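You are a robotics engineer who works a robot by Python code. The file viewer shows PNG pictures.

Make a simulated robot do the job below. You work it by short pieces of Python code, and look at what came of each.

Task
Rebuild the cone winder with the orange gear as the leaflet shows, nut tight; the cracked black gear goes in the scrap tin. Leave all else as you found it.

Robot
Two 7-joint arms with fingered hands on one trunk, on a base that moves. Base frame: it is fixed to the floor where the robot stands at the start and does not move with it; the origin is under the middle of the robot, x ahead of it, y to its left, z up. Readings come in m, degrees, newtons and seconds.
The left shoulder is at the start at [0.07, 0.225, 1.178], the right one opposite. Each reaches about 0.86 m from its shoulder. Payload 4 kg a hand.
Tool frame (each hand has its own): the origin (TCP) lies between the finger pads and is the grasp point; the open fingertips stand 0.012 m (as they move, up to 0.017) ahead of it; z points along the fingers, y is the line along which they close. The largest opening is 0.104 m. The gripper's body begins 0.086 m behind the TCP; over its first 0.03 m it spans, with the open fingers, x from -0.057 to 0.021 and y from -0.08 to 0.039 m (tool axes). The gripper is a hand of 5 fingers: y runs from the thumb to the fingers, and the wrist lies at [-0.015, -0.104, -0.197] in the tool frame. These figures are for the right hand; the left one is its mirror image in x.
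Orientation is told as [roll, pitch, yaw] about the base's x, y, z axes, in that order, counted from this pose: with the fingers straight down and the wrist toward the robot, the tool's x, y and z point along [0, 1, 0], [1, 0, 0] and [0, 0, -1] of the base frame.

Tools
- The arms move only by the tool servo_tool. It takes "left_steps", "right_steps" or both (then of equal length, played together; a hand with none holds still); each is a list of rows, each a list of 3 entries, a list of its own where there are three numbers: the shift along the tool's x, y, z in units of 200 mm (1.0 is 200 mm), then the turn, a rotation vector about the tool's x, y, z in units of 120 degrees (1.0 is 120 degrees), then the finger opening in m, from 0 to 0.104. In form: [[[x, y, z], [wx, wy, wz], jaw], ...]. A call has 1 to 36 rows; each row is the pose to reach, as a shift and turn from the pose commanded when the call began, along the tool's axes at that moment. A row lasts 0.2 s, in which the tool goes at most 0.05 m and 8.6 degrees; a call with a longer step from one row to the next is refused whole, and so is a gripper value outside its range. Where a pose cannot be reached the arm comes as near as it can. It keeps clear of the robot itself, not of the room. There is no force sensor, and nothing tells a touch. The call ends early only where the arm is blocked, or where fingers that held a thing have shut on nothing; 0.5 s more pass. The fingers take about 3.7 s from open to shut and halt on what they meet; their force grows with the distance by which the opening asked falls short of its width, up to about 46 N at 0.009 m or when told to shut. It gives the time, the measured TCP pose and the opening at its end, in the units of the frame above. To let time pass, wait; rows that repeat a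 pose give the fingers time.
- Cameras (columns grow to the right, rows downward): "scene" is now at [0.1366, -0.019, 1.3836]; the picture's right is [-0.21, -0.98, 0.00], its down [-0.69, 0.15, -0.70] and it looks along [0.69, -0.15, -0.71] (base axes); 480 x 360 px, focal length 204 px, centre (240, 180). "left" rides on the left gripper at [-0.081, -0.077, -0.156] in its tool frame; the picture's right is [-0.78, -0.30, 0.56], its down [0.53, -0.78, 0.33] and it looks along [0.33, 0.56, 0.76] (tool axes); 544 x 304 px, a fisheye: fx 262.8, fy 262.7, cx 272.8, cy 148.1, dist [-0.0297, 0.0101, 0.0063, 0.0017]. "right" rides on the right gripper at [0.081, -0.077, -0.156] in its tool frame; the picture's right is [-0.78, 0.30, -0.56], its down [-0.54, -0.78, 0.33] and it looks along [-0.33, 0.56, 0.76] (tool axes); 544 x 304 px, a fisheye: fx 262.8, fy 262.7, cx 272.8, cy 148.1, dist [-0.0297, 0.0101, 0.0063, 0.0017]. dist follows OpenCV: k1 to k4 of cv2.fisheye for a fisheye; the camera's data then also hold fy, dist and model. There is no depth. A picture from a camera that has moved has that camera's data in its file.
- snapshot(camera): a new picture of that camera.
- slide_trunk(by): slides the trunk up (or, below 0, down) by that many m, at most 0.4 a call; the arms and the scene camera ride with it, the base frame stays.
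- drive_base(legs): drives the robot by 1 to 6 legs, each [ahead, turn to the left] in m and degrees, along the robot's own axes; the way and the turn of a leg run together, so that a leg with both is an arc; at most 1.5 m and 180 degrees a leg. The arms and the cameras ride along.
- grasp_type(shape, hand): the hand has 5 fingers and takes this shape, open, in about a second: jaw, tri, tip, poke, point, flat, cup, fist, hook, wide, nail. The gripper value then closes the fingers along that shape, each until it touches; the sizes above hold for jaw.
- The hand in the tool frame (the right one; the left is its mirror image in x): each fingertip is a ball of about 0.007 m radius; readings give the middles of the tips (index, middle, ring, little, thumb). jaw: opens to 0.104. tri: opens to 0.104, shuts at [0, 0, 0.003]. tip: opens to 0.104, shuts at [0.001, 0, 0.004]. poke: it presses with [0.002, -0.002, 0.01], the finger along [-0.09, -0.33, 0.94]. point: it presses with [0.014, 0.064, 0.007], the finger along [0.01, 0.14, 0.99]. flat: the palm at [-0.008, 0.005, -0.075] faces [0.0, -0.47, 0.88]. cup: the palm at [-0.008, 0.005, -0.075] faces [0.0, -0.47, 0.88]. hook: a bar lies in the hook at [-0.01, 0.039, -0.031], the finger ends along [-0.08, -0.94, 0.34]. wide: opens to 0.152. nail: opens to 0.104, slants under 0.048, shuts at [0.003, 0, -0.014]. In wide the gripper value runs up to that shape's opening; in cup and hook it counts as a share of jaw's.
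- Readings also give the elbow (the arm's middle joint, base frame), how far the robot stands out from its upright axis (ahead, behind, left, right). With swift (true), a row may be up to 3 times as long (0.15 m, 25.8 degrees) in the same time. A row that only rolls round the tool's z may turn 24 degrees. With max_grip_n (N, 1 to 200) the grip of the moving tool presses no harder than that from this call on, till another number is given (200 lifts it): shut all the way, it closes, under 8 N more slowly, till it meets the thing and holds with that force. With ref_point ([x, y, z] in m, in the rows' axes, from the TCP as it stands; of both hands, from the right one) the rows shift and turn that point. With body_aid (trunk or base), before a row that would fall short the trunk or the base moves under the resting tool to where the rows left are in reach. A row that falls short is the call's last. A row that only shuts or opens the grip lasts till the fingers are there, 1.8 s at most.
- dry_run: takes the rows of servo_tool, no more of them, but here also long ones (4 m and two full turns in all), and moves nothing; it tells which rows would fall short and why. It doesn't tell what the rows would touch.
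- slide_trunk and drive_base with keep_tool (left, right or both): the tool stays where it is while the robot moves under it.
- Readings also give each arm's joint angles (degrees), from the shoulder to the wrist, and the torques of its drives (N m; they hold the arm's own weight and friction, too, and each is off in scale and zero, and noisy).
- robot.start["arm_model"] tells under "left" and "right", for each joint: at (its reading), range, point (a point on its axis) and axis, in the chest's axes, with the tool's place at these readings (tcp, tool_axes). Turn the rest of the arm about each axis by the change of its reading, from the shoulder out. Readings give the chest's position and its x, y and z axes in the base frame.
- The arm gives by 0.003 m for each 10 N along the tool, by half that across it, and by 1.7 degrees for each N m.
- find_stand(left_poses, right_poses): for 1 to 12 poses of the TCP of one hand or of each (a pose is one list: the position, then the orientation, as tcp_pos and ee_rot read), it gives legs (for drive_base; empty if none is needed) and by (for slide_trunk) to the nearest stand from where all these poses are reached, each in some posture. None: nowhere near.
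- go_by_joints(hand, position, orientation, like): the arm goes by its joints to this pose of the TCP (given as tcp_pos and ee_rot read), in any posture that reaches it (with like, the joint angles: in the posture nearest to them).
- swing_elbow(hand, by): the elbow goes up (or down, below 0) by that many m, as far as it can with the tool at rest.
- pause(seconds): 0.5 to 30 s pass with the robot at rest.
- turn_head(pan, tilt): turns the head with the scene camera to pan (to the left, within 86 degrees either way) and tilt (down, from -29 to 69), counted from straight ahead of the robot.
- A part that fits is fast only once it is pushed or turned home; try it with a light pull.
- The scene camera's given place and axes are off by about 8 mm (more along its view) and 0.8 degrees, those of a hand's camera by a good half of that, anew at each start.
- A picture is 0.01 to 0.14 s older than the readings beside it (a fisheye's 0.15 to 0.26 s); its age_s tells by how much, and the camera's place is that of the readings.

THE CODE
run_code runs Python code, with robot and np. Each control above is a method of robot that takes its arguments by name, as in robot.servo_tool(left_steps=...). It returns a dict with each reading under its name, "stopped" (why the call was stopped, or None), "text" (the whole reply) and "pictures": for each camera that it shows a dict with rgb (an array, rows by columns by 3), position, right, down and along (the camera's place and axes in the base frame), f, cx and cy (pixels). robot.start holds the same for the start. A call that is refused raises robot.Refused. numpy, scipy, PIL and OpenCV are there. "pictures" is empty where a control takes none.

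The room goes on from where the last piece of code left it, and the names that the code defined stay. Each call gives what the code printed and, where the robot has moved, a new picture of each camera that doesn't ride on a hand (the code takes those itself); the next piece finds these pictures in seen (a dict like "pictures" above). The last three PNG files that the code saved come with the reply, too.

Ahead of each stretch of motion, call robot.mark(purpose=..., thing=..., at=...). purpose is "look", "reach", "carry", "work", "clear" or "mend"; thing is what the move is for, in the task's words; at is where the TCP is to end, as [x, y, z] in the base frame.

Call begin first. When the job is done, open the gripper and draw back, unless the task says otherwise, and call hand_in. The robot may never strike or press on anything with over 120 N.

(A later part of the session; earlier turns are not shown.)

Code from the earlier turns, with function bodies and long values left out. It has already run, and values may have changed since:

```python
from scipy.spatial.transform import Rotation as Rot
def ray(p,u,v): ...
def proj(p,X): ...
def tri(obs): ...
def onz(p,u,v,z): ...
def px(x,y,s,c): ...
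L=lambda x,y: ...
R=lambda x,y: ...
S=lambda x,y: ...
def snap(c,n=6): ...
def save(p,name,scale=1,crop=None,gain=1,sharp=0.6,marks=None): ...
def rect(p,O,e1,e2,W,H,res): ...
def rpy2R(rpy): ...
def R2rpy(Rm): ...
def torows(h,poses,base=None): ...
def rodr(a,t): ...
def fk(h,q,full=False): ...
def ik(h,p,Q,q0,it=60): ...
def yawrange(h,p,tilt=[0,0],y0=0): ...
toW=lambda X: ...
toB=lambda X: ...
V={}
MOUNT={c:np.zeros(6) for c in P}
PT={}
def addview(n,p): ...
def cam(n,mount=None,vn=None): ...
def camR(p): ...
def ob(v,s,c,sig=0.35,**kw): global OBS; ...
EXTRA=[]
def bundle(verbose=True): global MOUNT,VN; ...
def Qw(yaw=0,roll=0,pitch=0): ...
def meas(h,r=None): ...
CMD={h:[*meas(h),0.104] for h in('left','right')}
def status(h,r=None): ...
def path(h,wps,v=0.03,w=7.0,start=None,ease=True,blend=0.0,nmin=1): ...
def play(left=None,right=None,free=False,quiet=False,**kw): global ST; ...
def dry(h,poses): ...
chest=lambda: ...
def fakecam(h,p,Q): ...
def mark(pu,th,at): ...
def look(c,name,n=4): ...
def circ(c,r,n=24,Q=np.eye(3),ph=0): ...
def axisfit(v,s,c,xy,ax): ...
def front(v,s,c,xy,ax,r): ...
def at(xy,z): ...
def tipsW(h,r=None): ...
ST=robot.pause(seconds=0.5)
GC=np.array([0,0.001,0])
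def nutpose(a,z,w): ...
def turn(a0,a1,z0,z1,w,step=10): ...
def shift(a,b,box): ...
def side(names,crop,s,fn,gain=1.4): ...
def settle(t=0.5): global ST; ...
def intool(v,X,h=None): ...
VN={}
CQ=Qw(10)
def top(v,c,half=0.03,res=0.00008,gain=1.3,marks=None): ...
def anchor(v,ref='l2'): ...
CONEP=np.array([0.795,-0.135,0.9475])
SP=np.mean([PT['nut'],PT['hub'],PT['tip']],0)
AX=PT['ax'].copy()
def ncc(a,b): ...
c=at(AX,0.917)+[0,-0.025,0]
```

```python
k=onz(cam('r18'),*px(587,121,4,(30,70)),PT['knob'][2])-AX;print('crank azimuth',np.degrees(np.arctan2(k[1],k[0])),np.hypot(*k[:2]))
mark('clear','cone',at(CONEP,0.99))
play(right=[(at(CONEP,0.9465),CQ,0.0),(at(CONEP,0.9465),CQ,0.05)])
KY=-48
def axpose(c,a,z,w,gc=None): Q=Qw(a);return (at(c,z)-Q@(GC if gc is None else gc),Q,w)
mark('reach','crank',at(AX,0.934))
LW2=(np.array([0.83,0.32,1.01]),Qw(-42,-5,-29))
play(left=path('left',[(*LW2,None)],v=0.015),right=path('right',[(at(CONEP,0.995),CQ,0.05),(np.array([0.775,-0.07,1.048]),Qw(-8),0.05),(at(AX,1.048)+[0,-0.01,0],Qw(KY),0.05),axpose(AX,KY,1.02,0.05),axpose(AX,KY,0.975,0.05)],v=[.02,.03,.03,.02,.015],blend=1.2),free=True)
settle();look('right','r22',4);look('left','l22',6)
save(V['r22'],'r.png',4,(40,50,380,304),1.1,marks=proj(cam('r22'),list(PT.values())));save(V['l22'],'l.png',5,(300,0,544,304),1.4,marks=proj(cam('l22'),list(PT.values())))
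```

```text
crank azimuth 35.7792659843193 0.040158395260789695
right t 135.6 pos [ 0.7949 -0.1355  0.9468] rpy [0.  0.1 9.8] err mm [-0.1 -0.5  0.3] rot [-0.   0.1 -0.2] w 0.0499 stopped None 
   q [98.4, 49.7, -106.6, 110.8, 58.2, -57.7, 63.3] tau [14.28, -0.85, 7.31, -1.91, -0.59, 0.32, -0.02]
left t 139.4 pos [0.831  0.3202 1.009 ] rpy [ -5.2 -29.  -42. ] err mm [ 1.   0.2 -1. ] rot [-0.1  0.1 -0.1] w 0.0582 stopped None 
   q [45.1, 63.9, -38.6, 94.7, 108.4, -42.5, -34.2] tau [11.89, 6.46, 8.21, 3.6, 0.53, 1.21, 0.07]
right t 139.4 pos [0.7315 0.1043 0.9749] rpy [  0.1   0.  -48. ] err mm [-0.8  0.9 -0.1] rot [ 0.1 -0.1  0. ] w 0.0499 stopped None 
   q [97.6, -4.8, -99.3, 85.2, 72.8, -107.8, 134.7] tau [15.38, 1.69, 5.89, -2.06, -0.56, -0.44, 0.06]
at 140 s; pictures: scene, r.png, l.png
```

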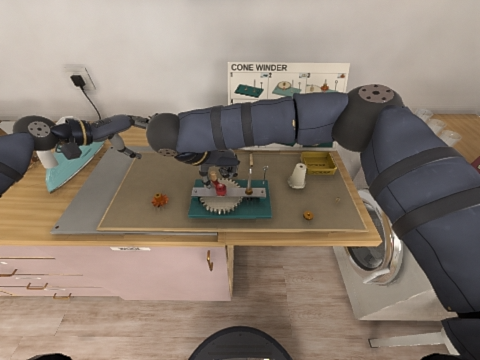

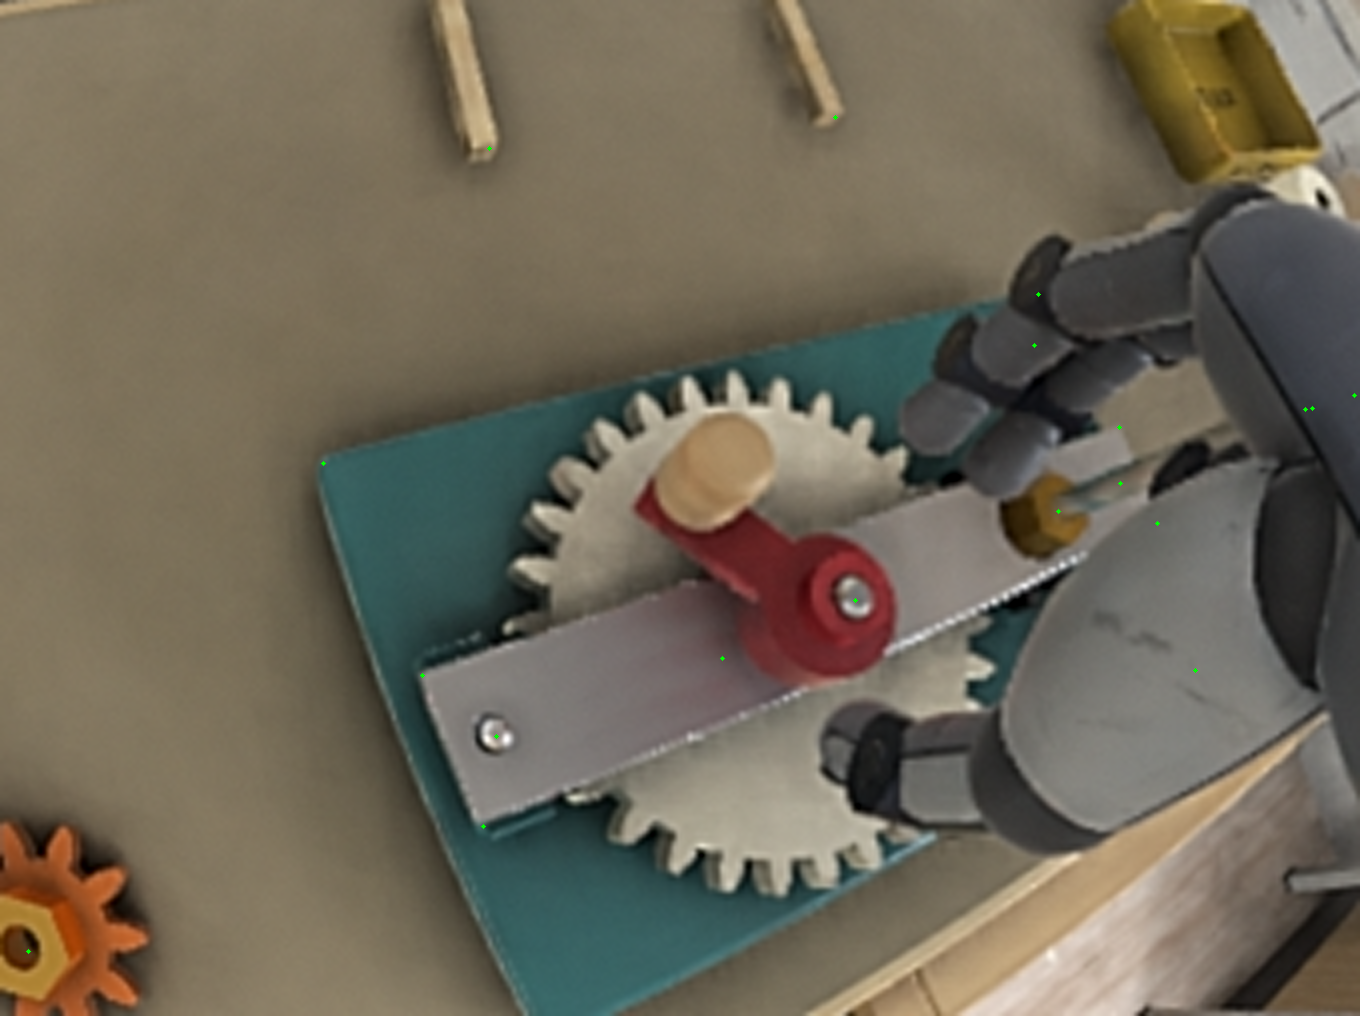

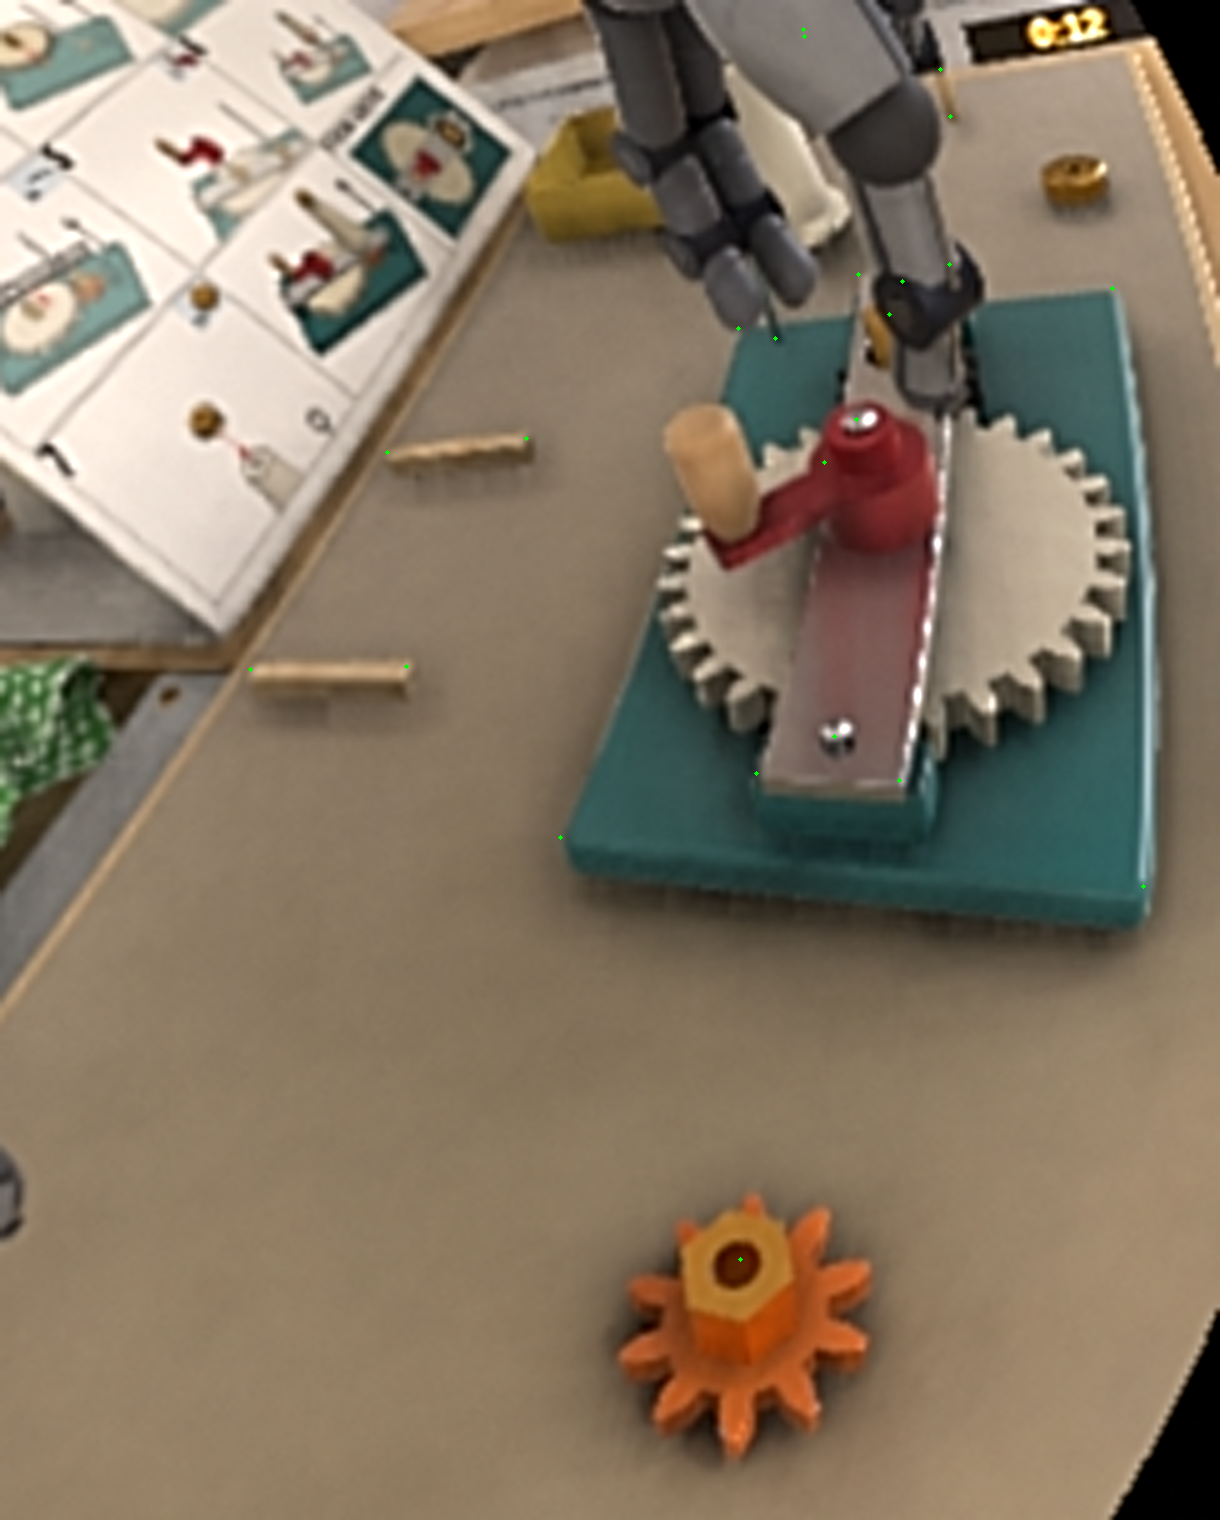

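```python
ob('r22',4,(40,50),0.5,ax=(854,597),pFL=(483,824),pBL=(419,674),hL=(495,734),bBL=(320,459),s1n=(485,148),s2n=(831,118),og=(20,948))
ob('l22',5,(300,0),0.4,ax=(859,420),pFL=(908,785),pBL=(759,777),hL=(837,739),bBL=(562,841),bFR=(1117,289),s1n=(409,668),s2n=(531,441),og=(737,1264),eyeb=(777,339),peg=(944,68),pegb=(953,117))
KZ=0.9335
play(right=path('right',[axpose(AX,KY,KZ,0.05)],v=0.01)+[axpose(AX,KY,KZ,0.0)],max_grip_n=20);print(ST['right_fingertips'])
look('right','r23',3);look('left','l23',3)
save(V['r23'],'r.png',6,(150,90,380,270),1.1,marks=proj(cam('r23'),list(PT.values())));save(V['l23'],'l.png',8,(400,0,544,170),1.4)
```

```text
right t 143.3 pos [0.7322 0.1035 0.9337] rpy [  0.1   0.  -48. ] err mm [-0.1  0.1  0.2] rot [ 0.1 -0.1  0. ] w 0.0228 stopped None 
   q [91.4, -4.8, -99.8, 84.7, 66.9, -107.4, 135.4] tau [15.66, -0.47, 7.0, -1.69, -0.38, -0.33, 0.03]
[[0.0102, 0.0168, 0.0038], [-0.0085, 0.0182, 0.0034], [-0.025, -0.007, -0.0616], [-0.036, -0.0069, -0.067], [0.0001, -0.0204, 0.0025]]
at 143 s; pictures: scene, r.png, l.png
```

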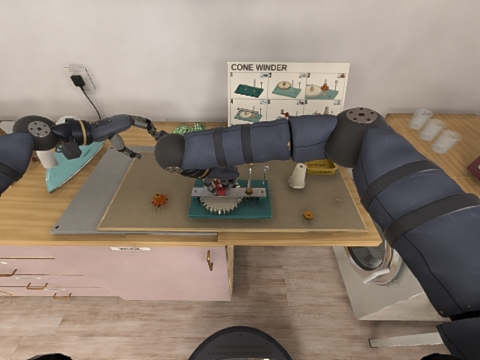

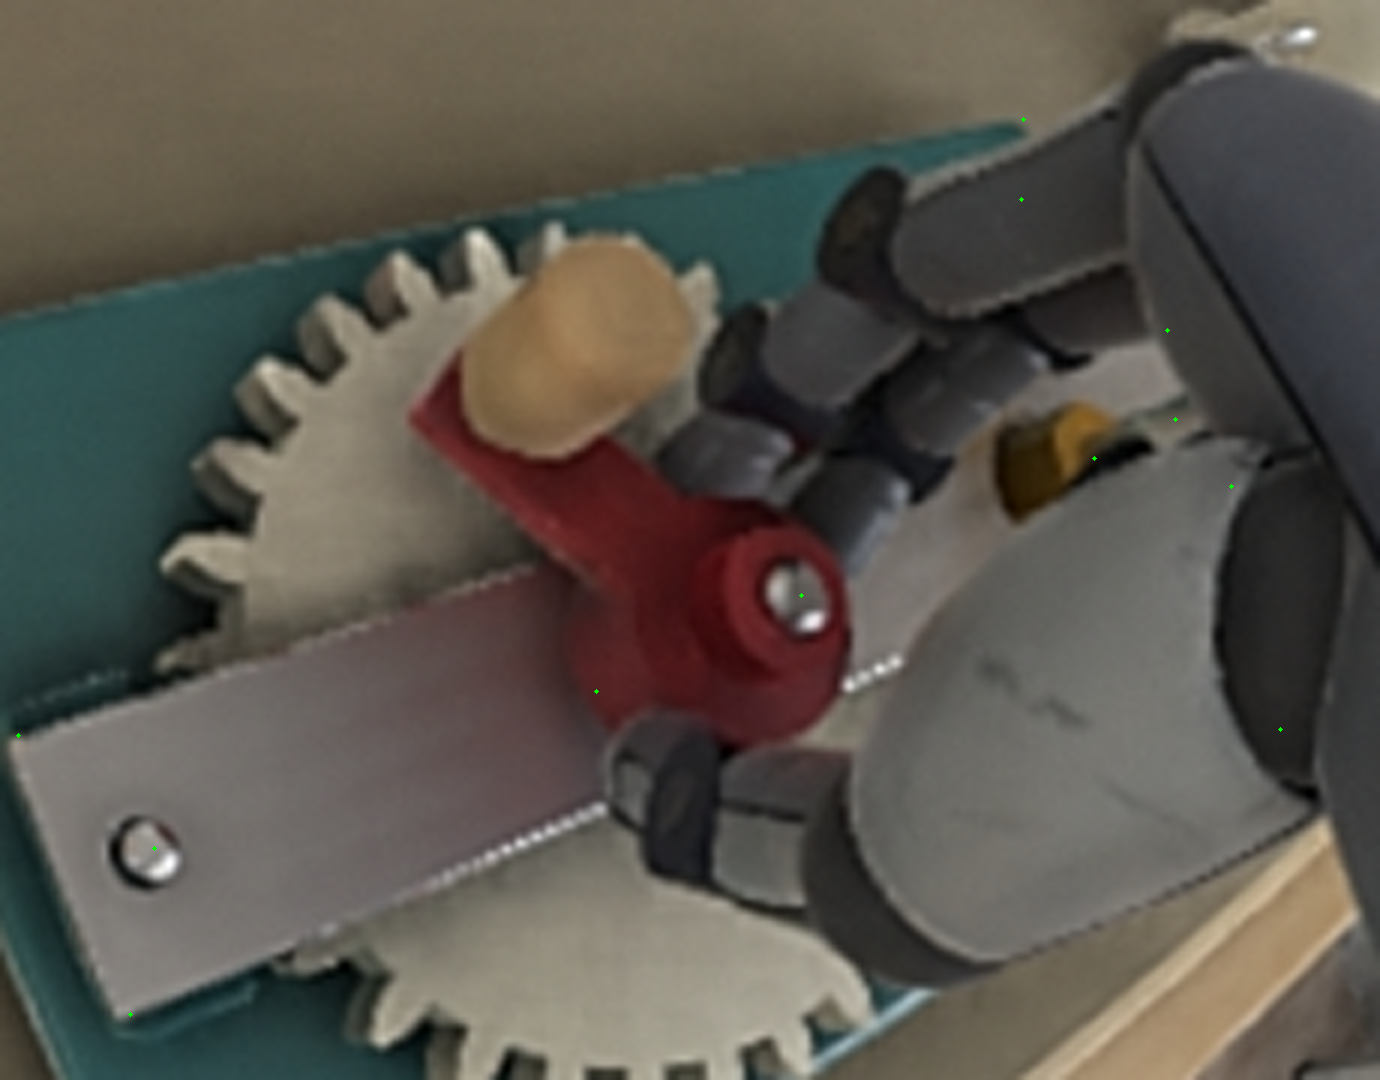

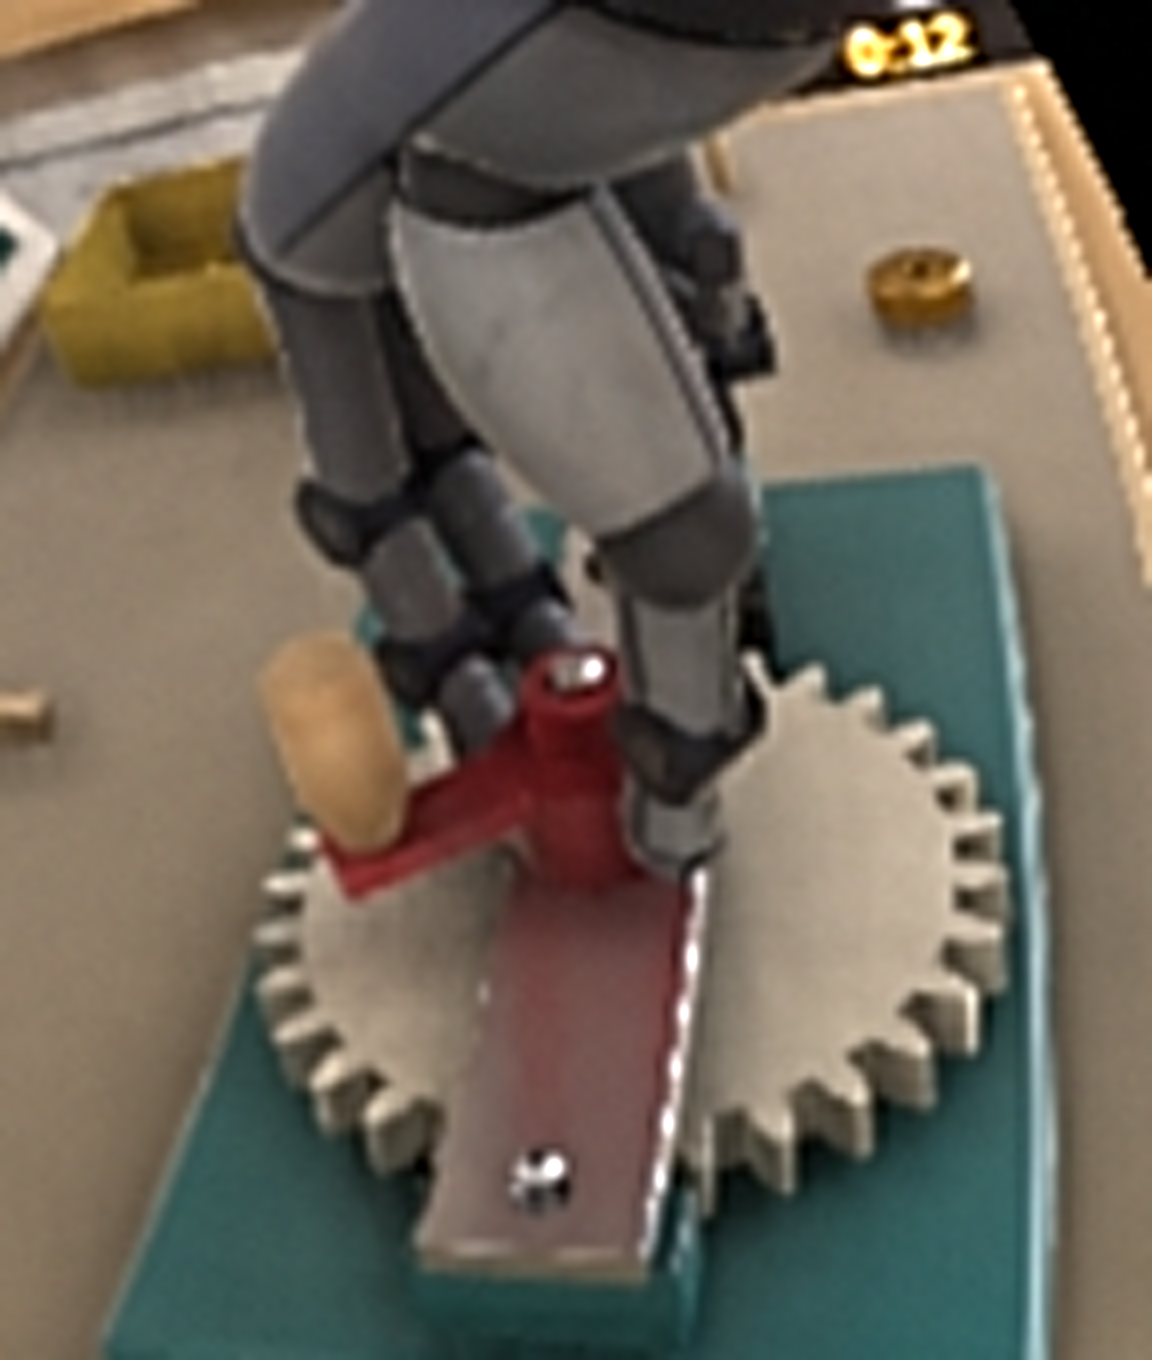

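```python
mark('carry','crank',at(PT['peg'],0.898))
play(right=path('right',[axpose(AX,KY,KZ+0.012,0.0),axpose(AX,KY,KZ+0.05,0.0)],v=[0.004,0.008]));print(ST['right_fingertips'])
settle();look('right','r24',5);look('left','l24',5)
save(V['r24'],'r.png',6,(110,100,340,280),1.2,marks=proj(cam('r24'),list(PT.values())));save(V['l24'],'l.png',8,(400,0,544,170),1.4)
```

```text
right t 145.4 pos [0.7314 0.1027 0.984 ] rpy [  0.1   0.  -48. ] err mm [-1.  -0.7  0.5] rot [ 0.1 -0.1  0. ] w 0.0221 stopped None 
   q [95.4, -4.2, -95.3, 85.4, 69.7, -111.5, 133.3] tau [15.87, 1.54, 6.51, -2.2, -0.53, -0.55, 0.0]
[[0.0102, 0.0168, 0.0038], [-0.0094, 0.0185, 0.003], [-0.0248, -0.0055, -0.0643], [-0.0369, -0.0062, -0.0704], [0.0004, -0.0198, 0.0034]]
at 146 s; pictures: scene, r.png, l.png
```

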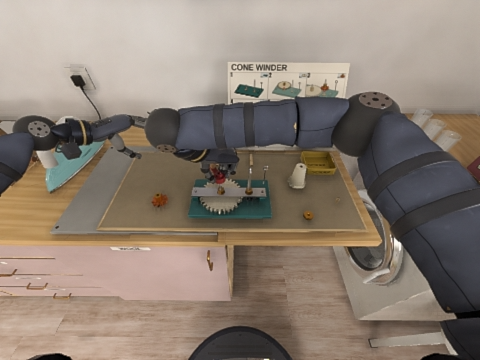

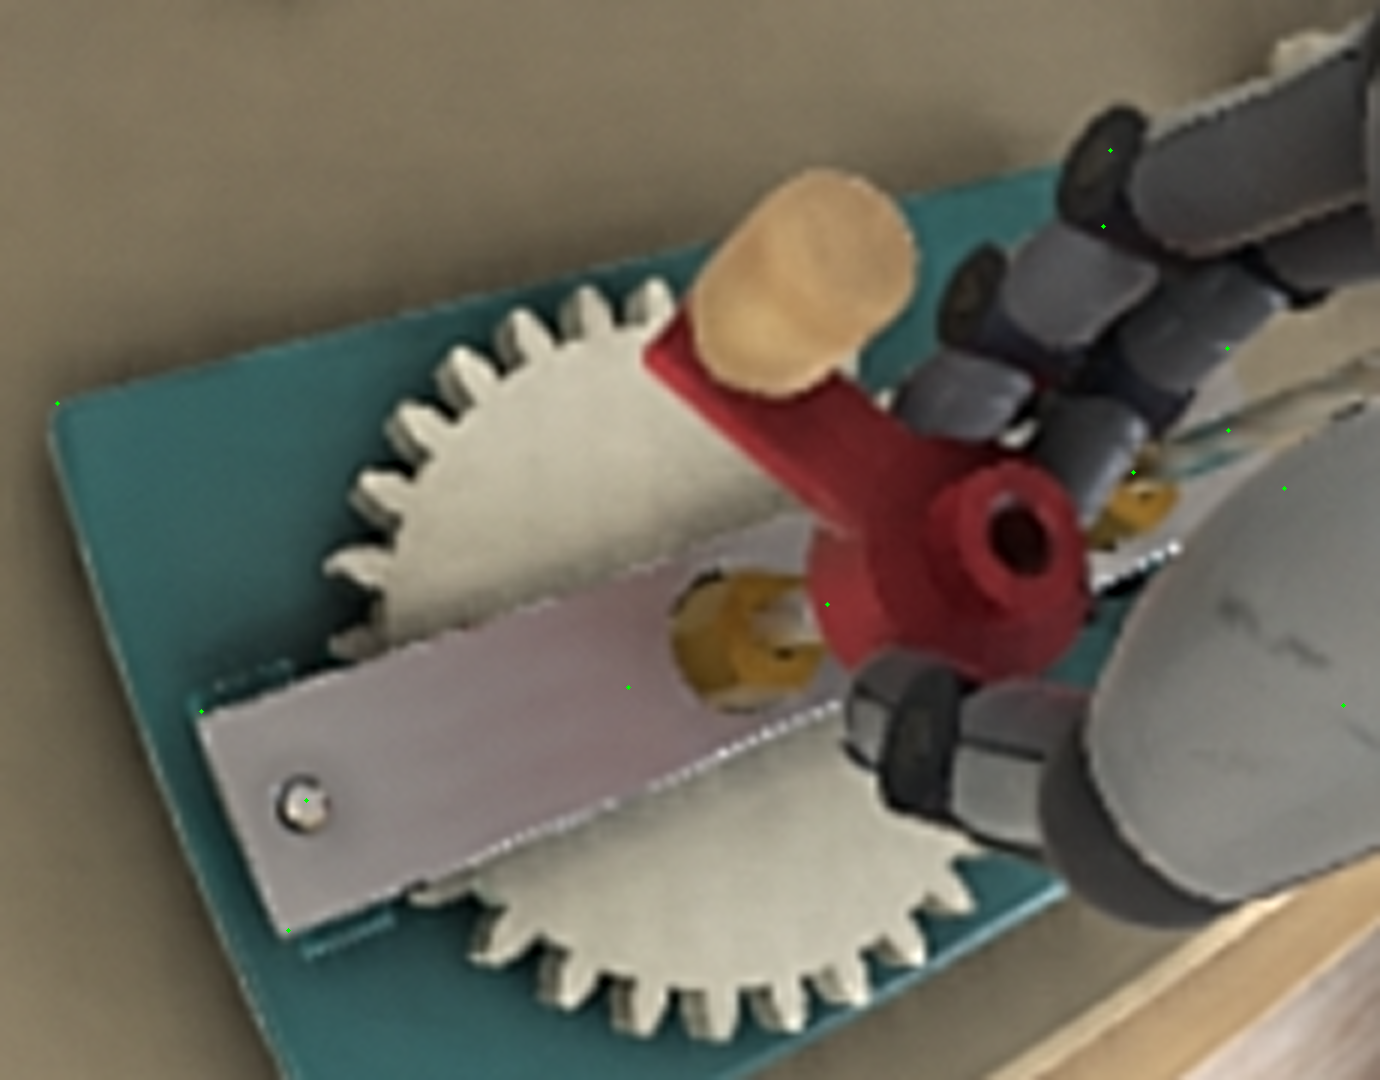

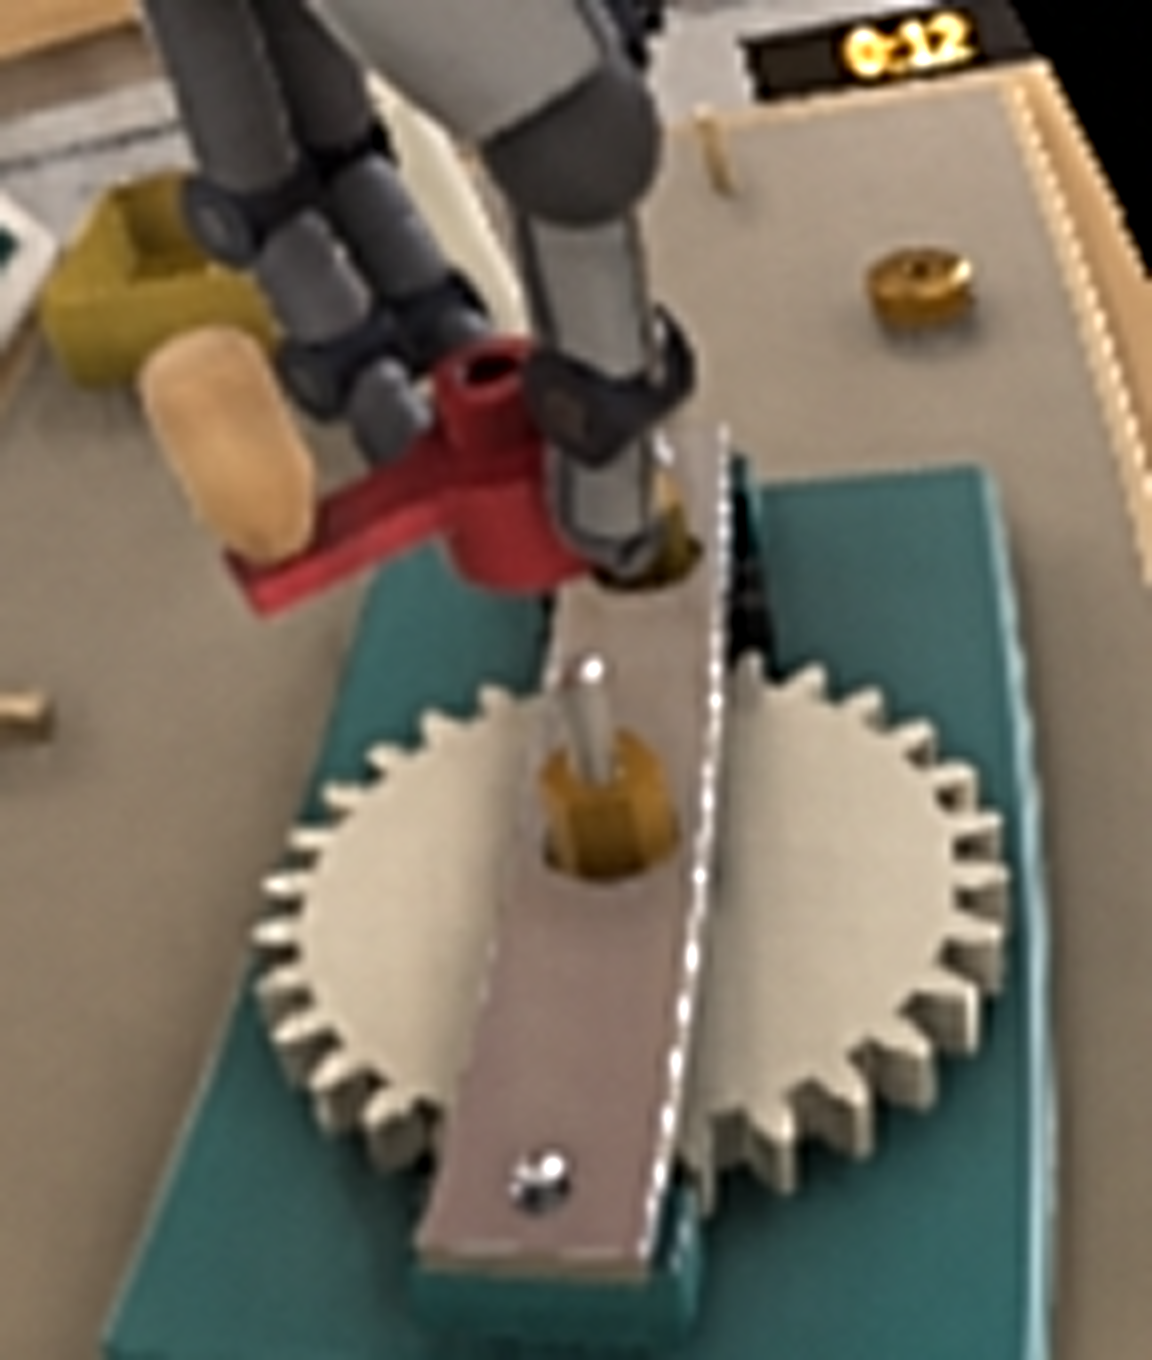

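```python
bundle(False);SP=np.mean([PT['nut'],PT['hub'],PT['tip']],0);AX=PT['ax'].copy();PEG=(PT['peg']+PT['pegb'])/2;print(SP,AX,PT['peg'],PT['pegb'],PT['og'],MOUNT)
play(right=path('right',[(at(AX,1.045)+[-0.005,-0.005,0],Qw(-35),None),(np.array([0.715,-0.04,1.052]),Qw(-10),None),(at(PEG,1.01)+[0,0.03,0],Qw(10),None),axpose(PEG,10,0.962,0.0)],v=[.02,.03,.035,.02],blend=1.2),free=True)
settle();look('right','r25',5);look('left','l25',6)
save(V['r25'],'r.png',7,(150,120,340,270),1.2,marks=proj(cam('r25'),list(PT.values())));save(V['l25'],'l.png',8,(400,0,544,170),1.4)
```

```text
[0.7325 0.0212 0.9833] [0.7331 0.1027 0.9449] [ 0.7191 -0.2419  0.9051] [ 0.7213 -0.2427  0.8821] [0.7242 0.288  0.9097] {'scene': array([-0.0028,  0.0015, -0.0044, -0.0015, -0.0001, -0.0028]), 'left': array([-0.0009,  0.0026, -0.0057,  0.002 ,  0.0016,  0.0007]), 'right': array([-0.0026,  0.0035, -0.0027,  0.0082,  0.012 ,  0.003 ])}
right t 150.0 pos [ 0.719  -0.242   0.9627] rpy [-0.2  0.  10. ] err mm [-0.2  0.5  0.7] rot [-0.2 -0.   0. ] w 0.0221 stopped None 
   q [97.1, 75.3, -101.6, 124.7, 62.0, -57.9, 48.2] tau [9.9, -1.39, 7.47, -1.4, -0.54, 0.51, 0.11]
at 151 s; pictures: scene, r.png, l.png
```

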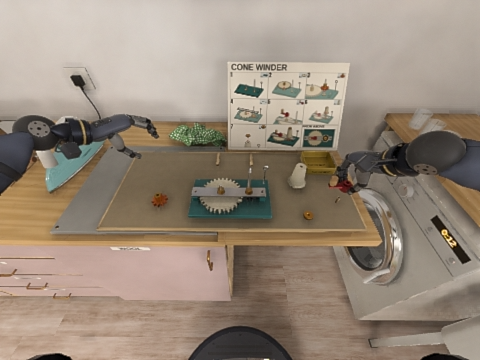

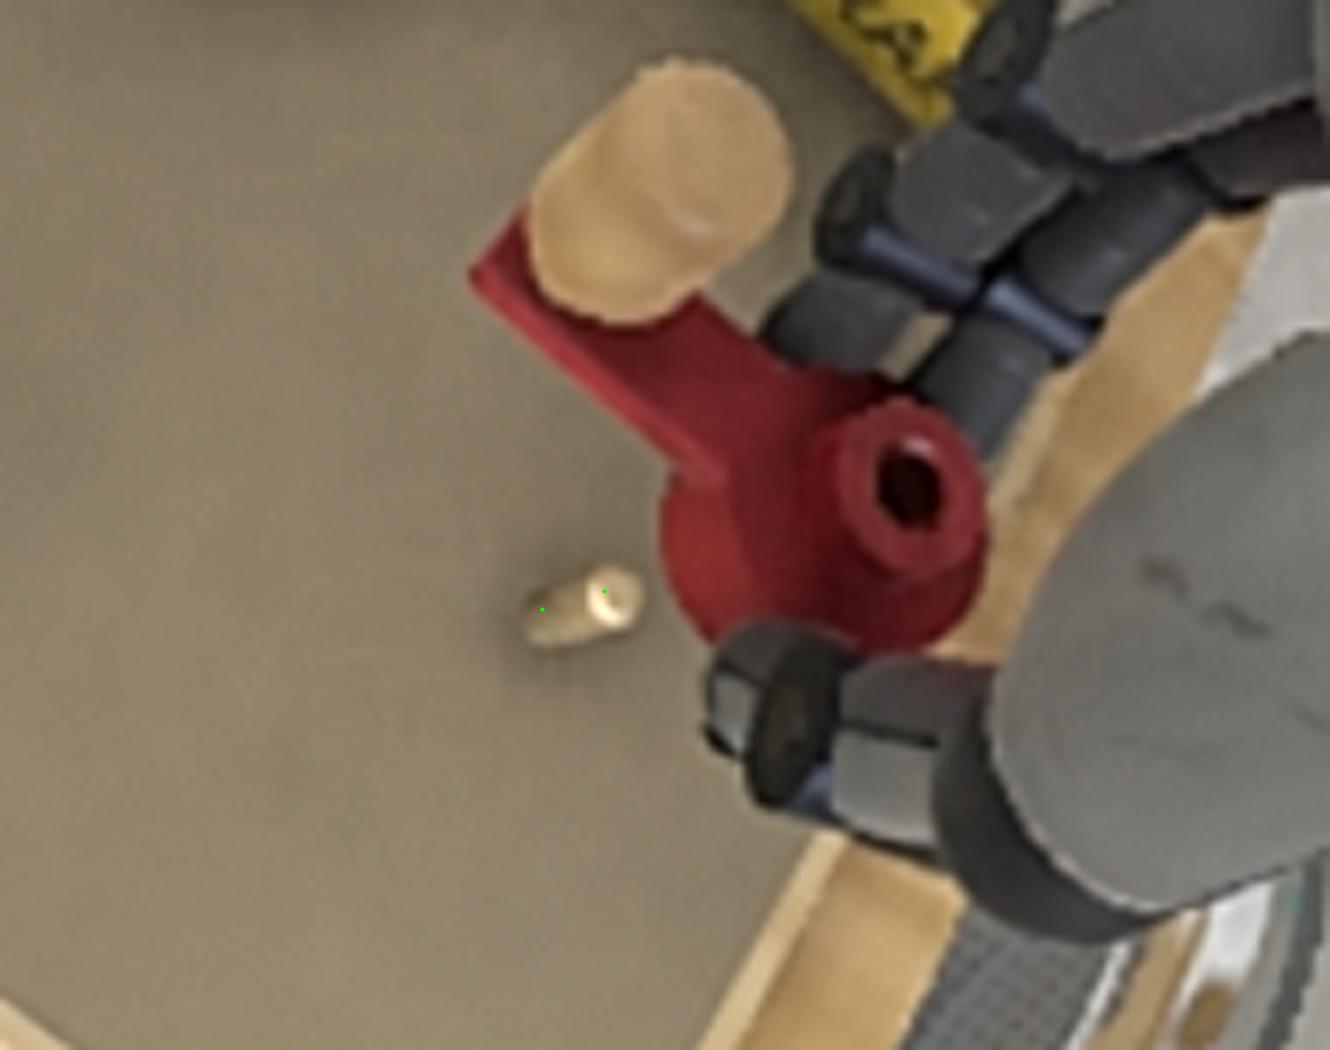

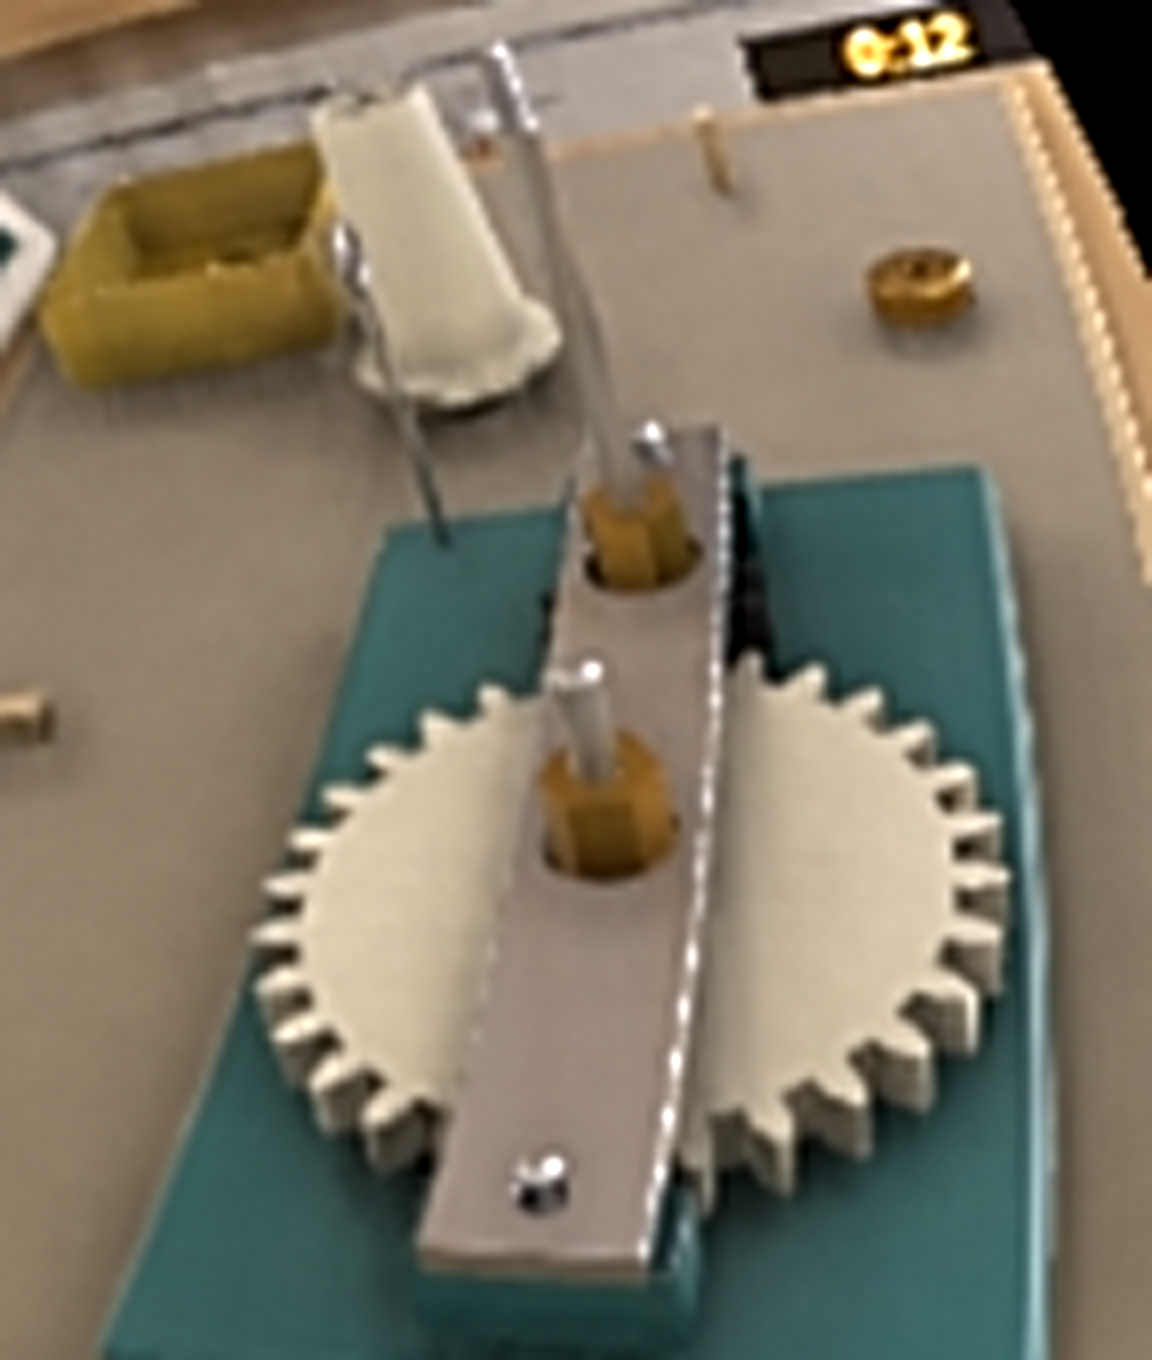

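```python
ob('r25',7,(150,120),0.35,peg=(616,597));ob('r25',7,(150,120),0.7,pegb=(548,620))
ob('l22',8,(400,0),0.4,tip=(494,48),pFR=(724,425),hub=(633,493),hR=(654,446))
EXTRA.append(lambda pt,m:np.r_[(pt['peg']-pt['pegb'])[:2]/.0002,(pt['tip']-pt['hub'])[:2]/.0002,(pt['tip']-pt['nut'])[:2]/.0002])
bundle(False);SP=np.mean([PT['nut'],PT['hub'],PT['tip']],0);AX=PT['ax'].copy();PEG=PT['peg'].copy();print(SP,AX,PT['peg'],PT['pegb'],VN['r25'],MOUNT)
def toolcam(h):
    """camera in its own tool frame (nominal mount averaged over the views + fitted offset)"""
    ps=[];Rs=[]
    for n,p in V.items():
        if p['cam']==h and 'st' in p and n in VN:
            t,Q=meas(h,p['st']);ps.append((toW(p['position'])-t)@Q);Rs.append(Q.T@p['R0'])
    Rc=Rot.from_matrix(Rs).mean().as_matrix();c=dict(V[h[0]+'1']);m=MOUNT[h]
    c['position']=np.median(ps,0)+Rc@m[:3];c['R']=Rc@Rot.from_rotvec(m[3:]).as_matrix();c['sd']=np.std(ps,0);return c
TC={h:toolcam(h) for h in CMD};print([(c['position'],c['sd']) for c in TC.values()])
print('bore',onz(TC['right'],*px(911,484,7,(150,120)),-0.011),'at grasp',onz(TC['right'],*px(797,597,6,(150,90)),-0.011))
print('peg',onz(TC['right'],*px(616,597,7,(150,120)),meas('right')[0][2]-PEG[2]),intool('r25',PEG))
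save(V['r25'],'r.png',10,(210,120,310,230),1.3,marks=proj(TC['right'],np.r_[circ([0,0,-0.011],0.009),circ([0,0,-0.003],0.016,40),circ([0,0,0.014],0.016,40)]))
```

```text
[0.7325 0.0212 0.9834] [0.7331 0.1027 0.9448] [ 0.7202 -0.2433  0.9041] [ 0.7205 -0.2433  0.8818] [ 0.0001  0.0005 -0.0001  0.0003 -0.0003  0.0001] {'scene': array([-0.0028,  0.0015, -0.0051, -0.0016, -0.0001, -0.0027]), 'left': array([-0.0011,  0.0024, -0.0058,  0.001 ,  0.0016,  0.0009]), 'right': array([-0.0024,  0.0033, -0.0028,  0.0076,  0.0112,  0.0027])}
[(array([-0.081 , -0.083 , -0.1619]), array([0.0007, 0.0003, 0.0005])), (array([ 0.0814, -0.0821, -0.1548]), array([0.0012, 0.0007, 0.0006]))]
bore [ 0.0009  0.0002 -0.011 ] at grasp [-0.0012  0.0011 -0.011 ]
peg [-0.0013  0.0016  0.0587] [-0.0016  0.0011  0.0587]
at 151 s; pictures: r.png
```

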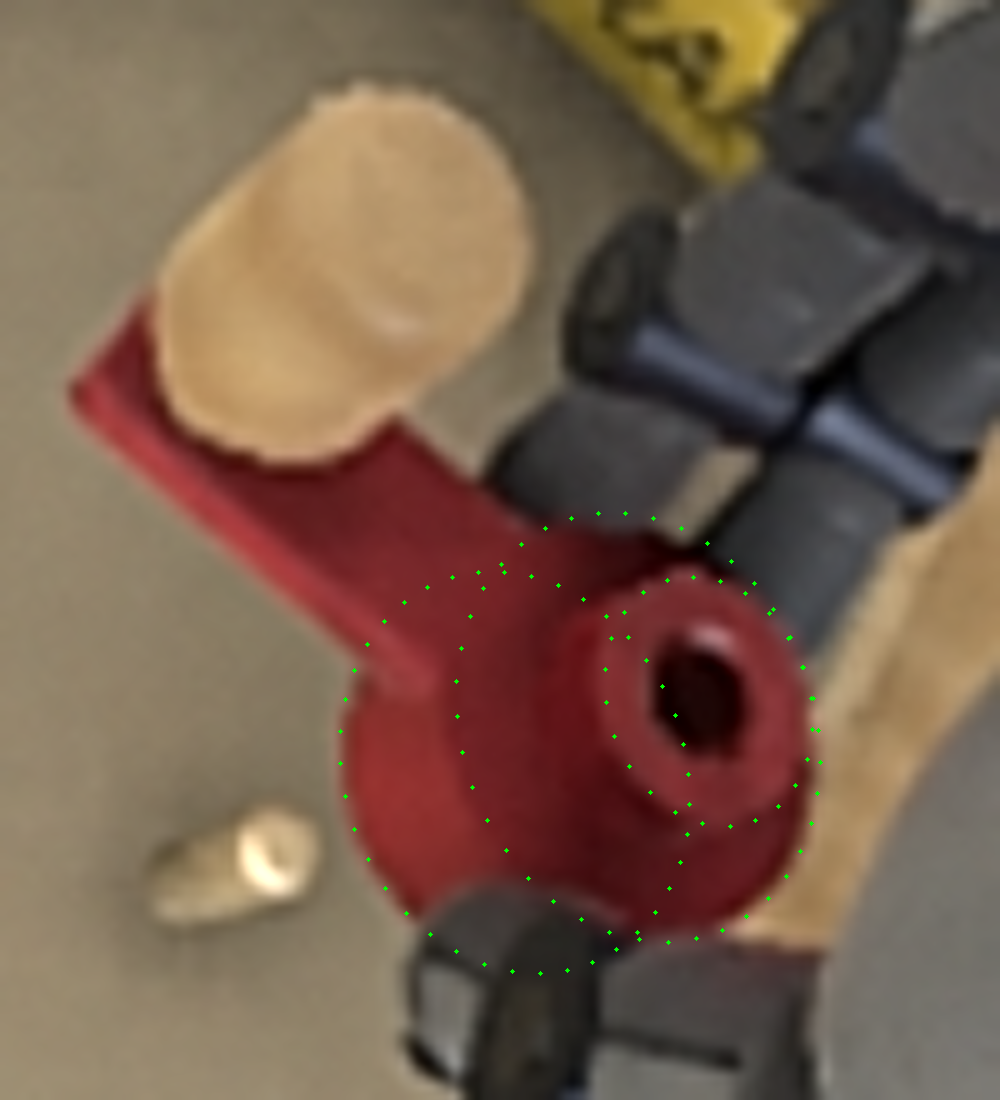

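```python
p,Q,_=CMD['right'];KP=p+Q@np.array([-0.0019,0.0012,0]);KQ=Q
play(right=path('right',[(at(KP,0.922),Q,None),(at(KP,0.903),Q,None)],v=[0.012,0.003]))
look('right','r26',2);look('left','l26',3);side(['r25','r26'],(200,120,320,240),6,'r.png');save(V['l26'],'l.png',12,(450,0,544,60),1.4)
```

```text
right t 153.1 pos [ 0.7203 -0.2427  0.902 ] rpy [-0.2  0.   9.9] err mm [-0.3  1.3 -1. ] rot [-0.1 -0.  -0.1] w 0.0213 stopped None 
   q [92.1, 73.5, -107.7, 122.6, 51.9, -50.6, 53.9] tau [9.31, -0.78, 6.86, -1.4, -0.67, 0.59, 0.03]
at 153 s; pictures: scene, r.png, l.png
```

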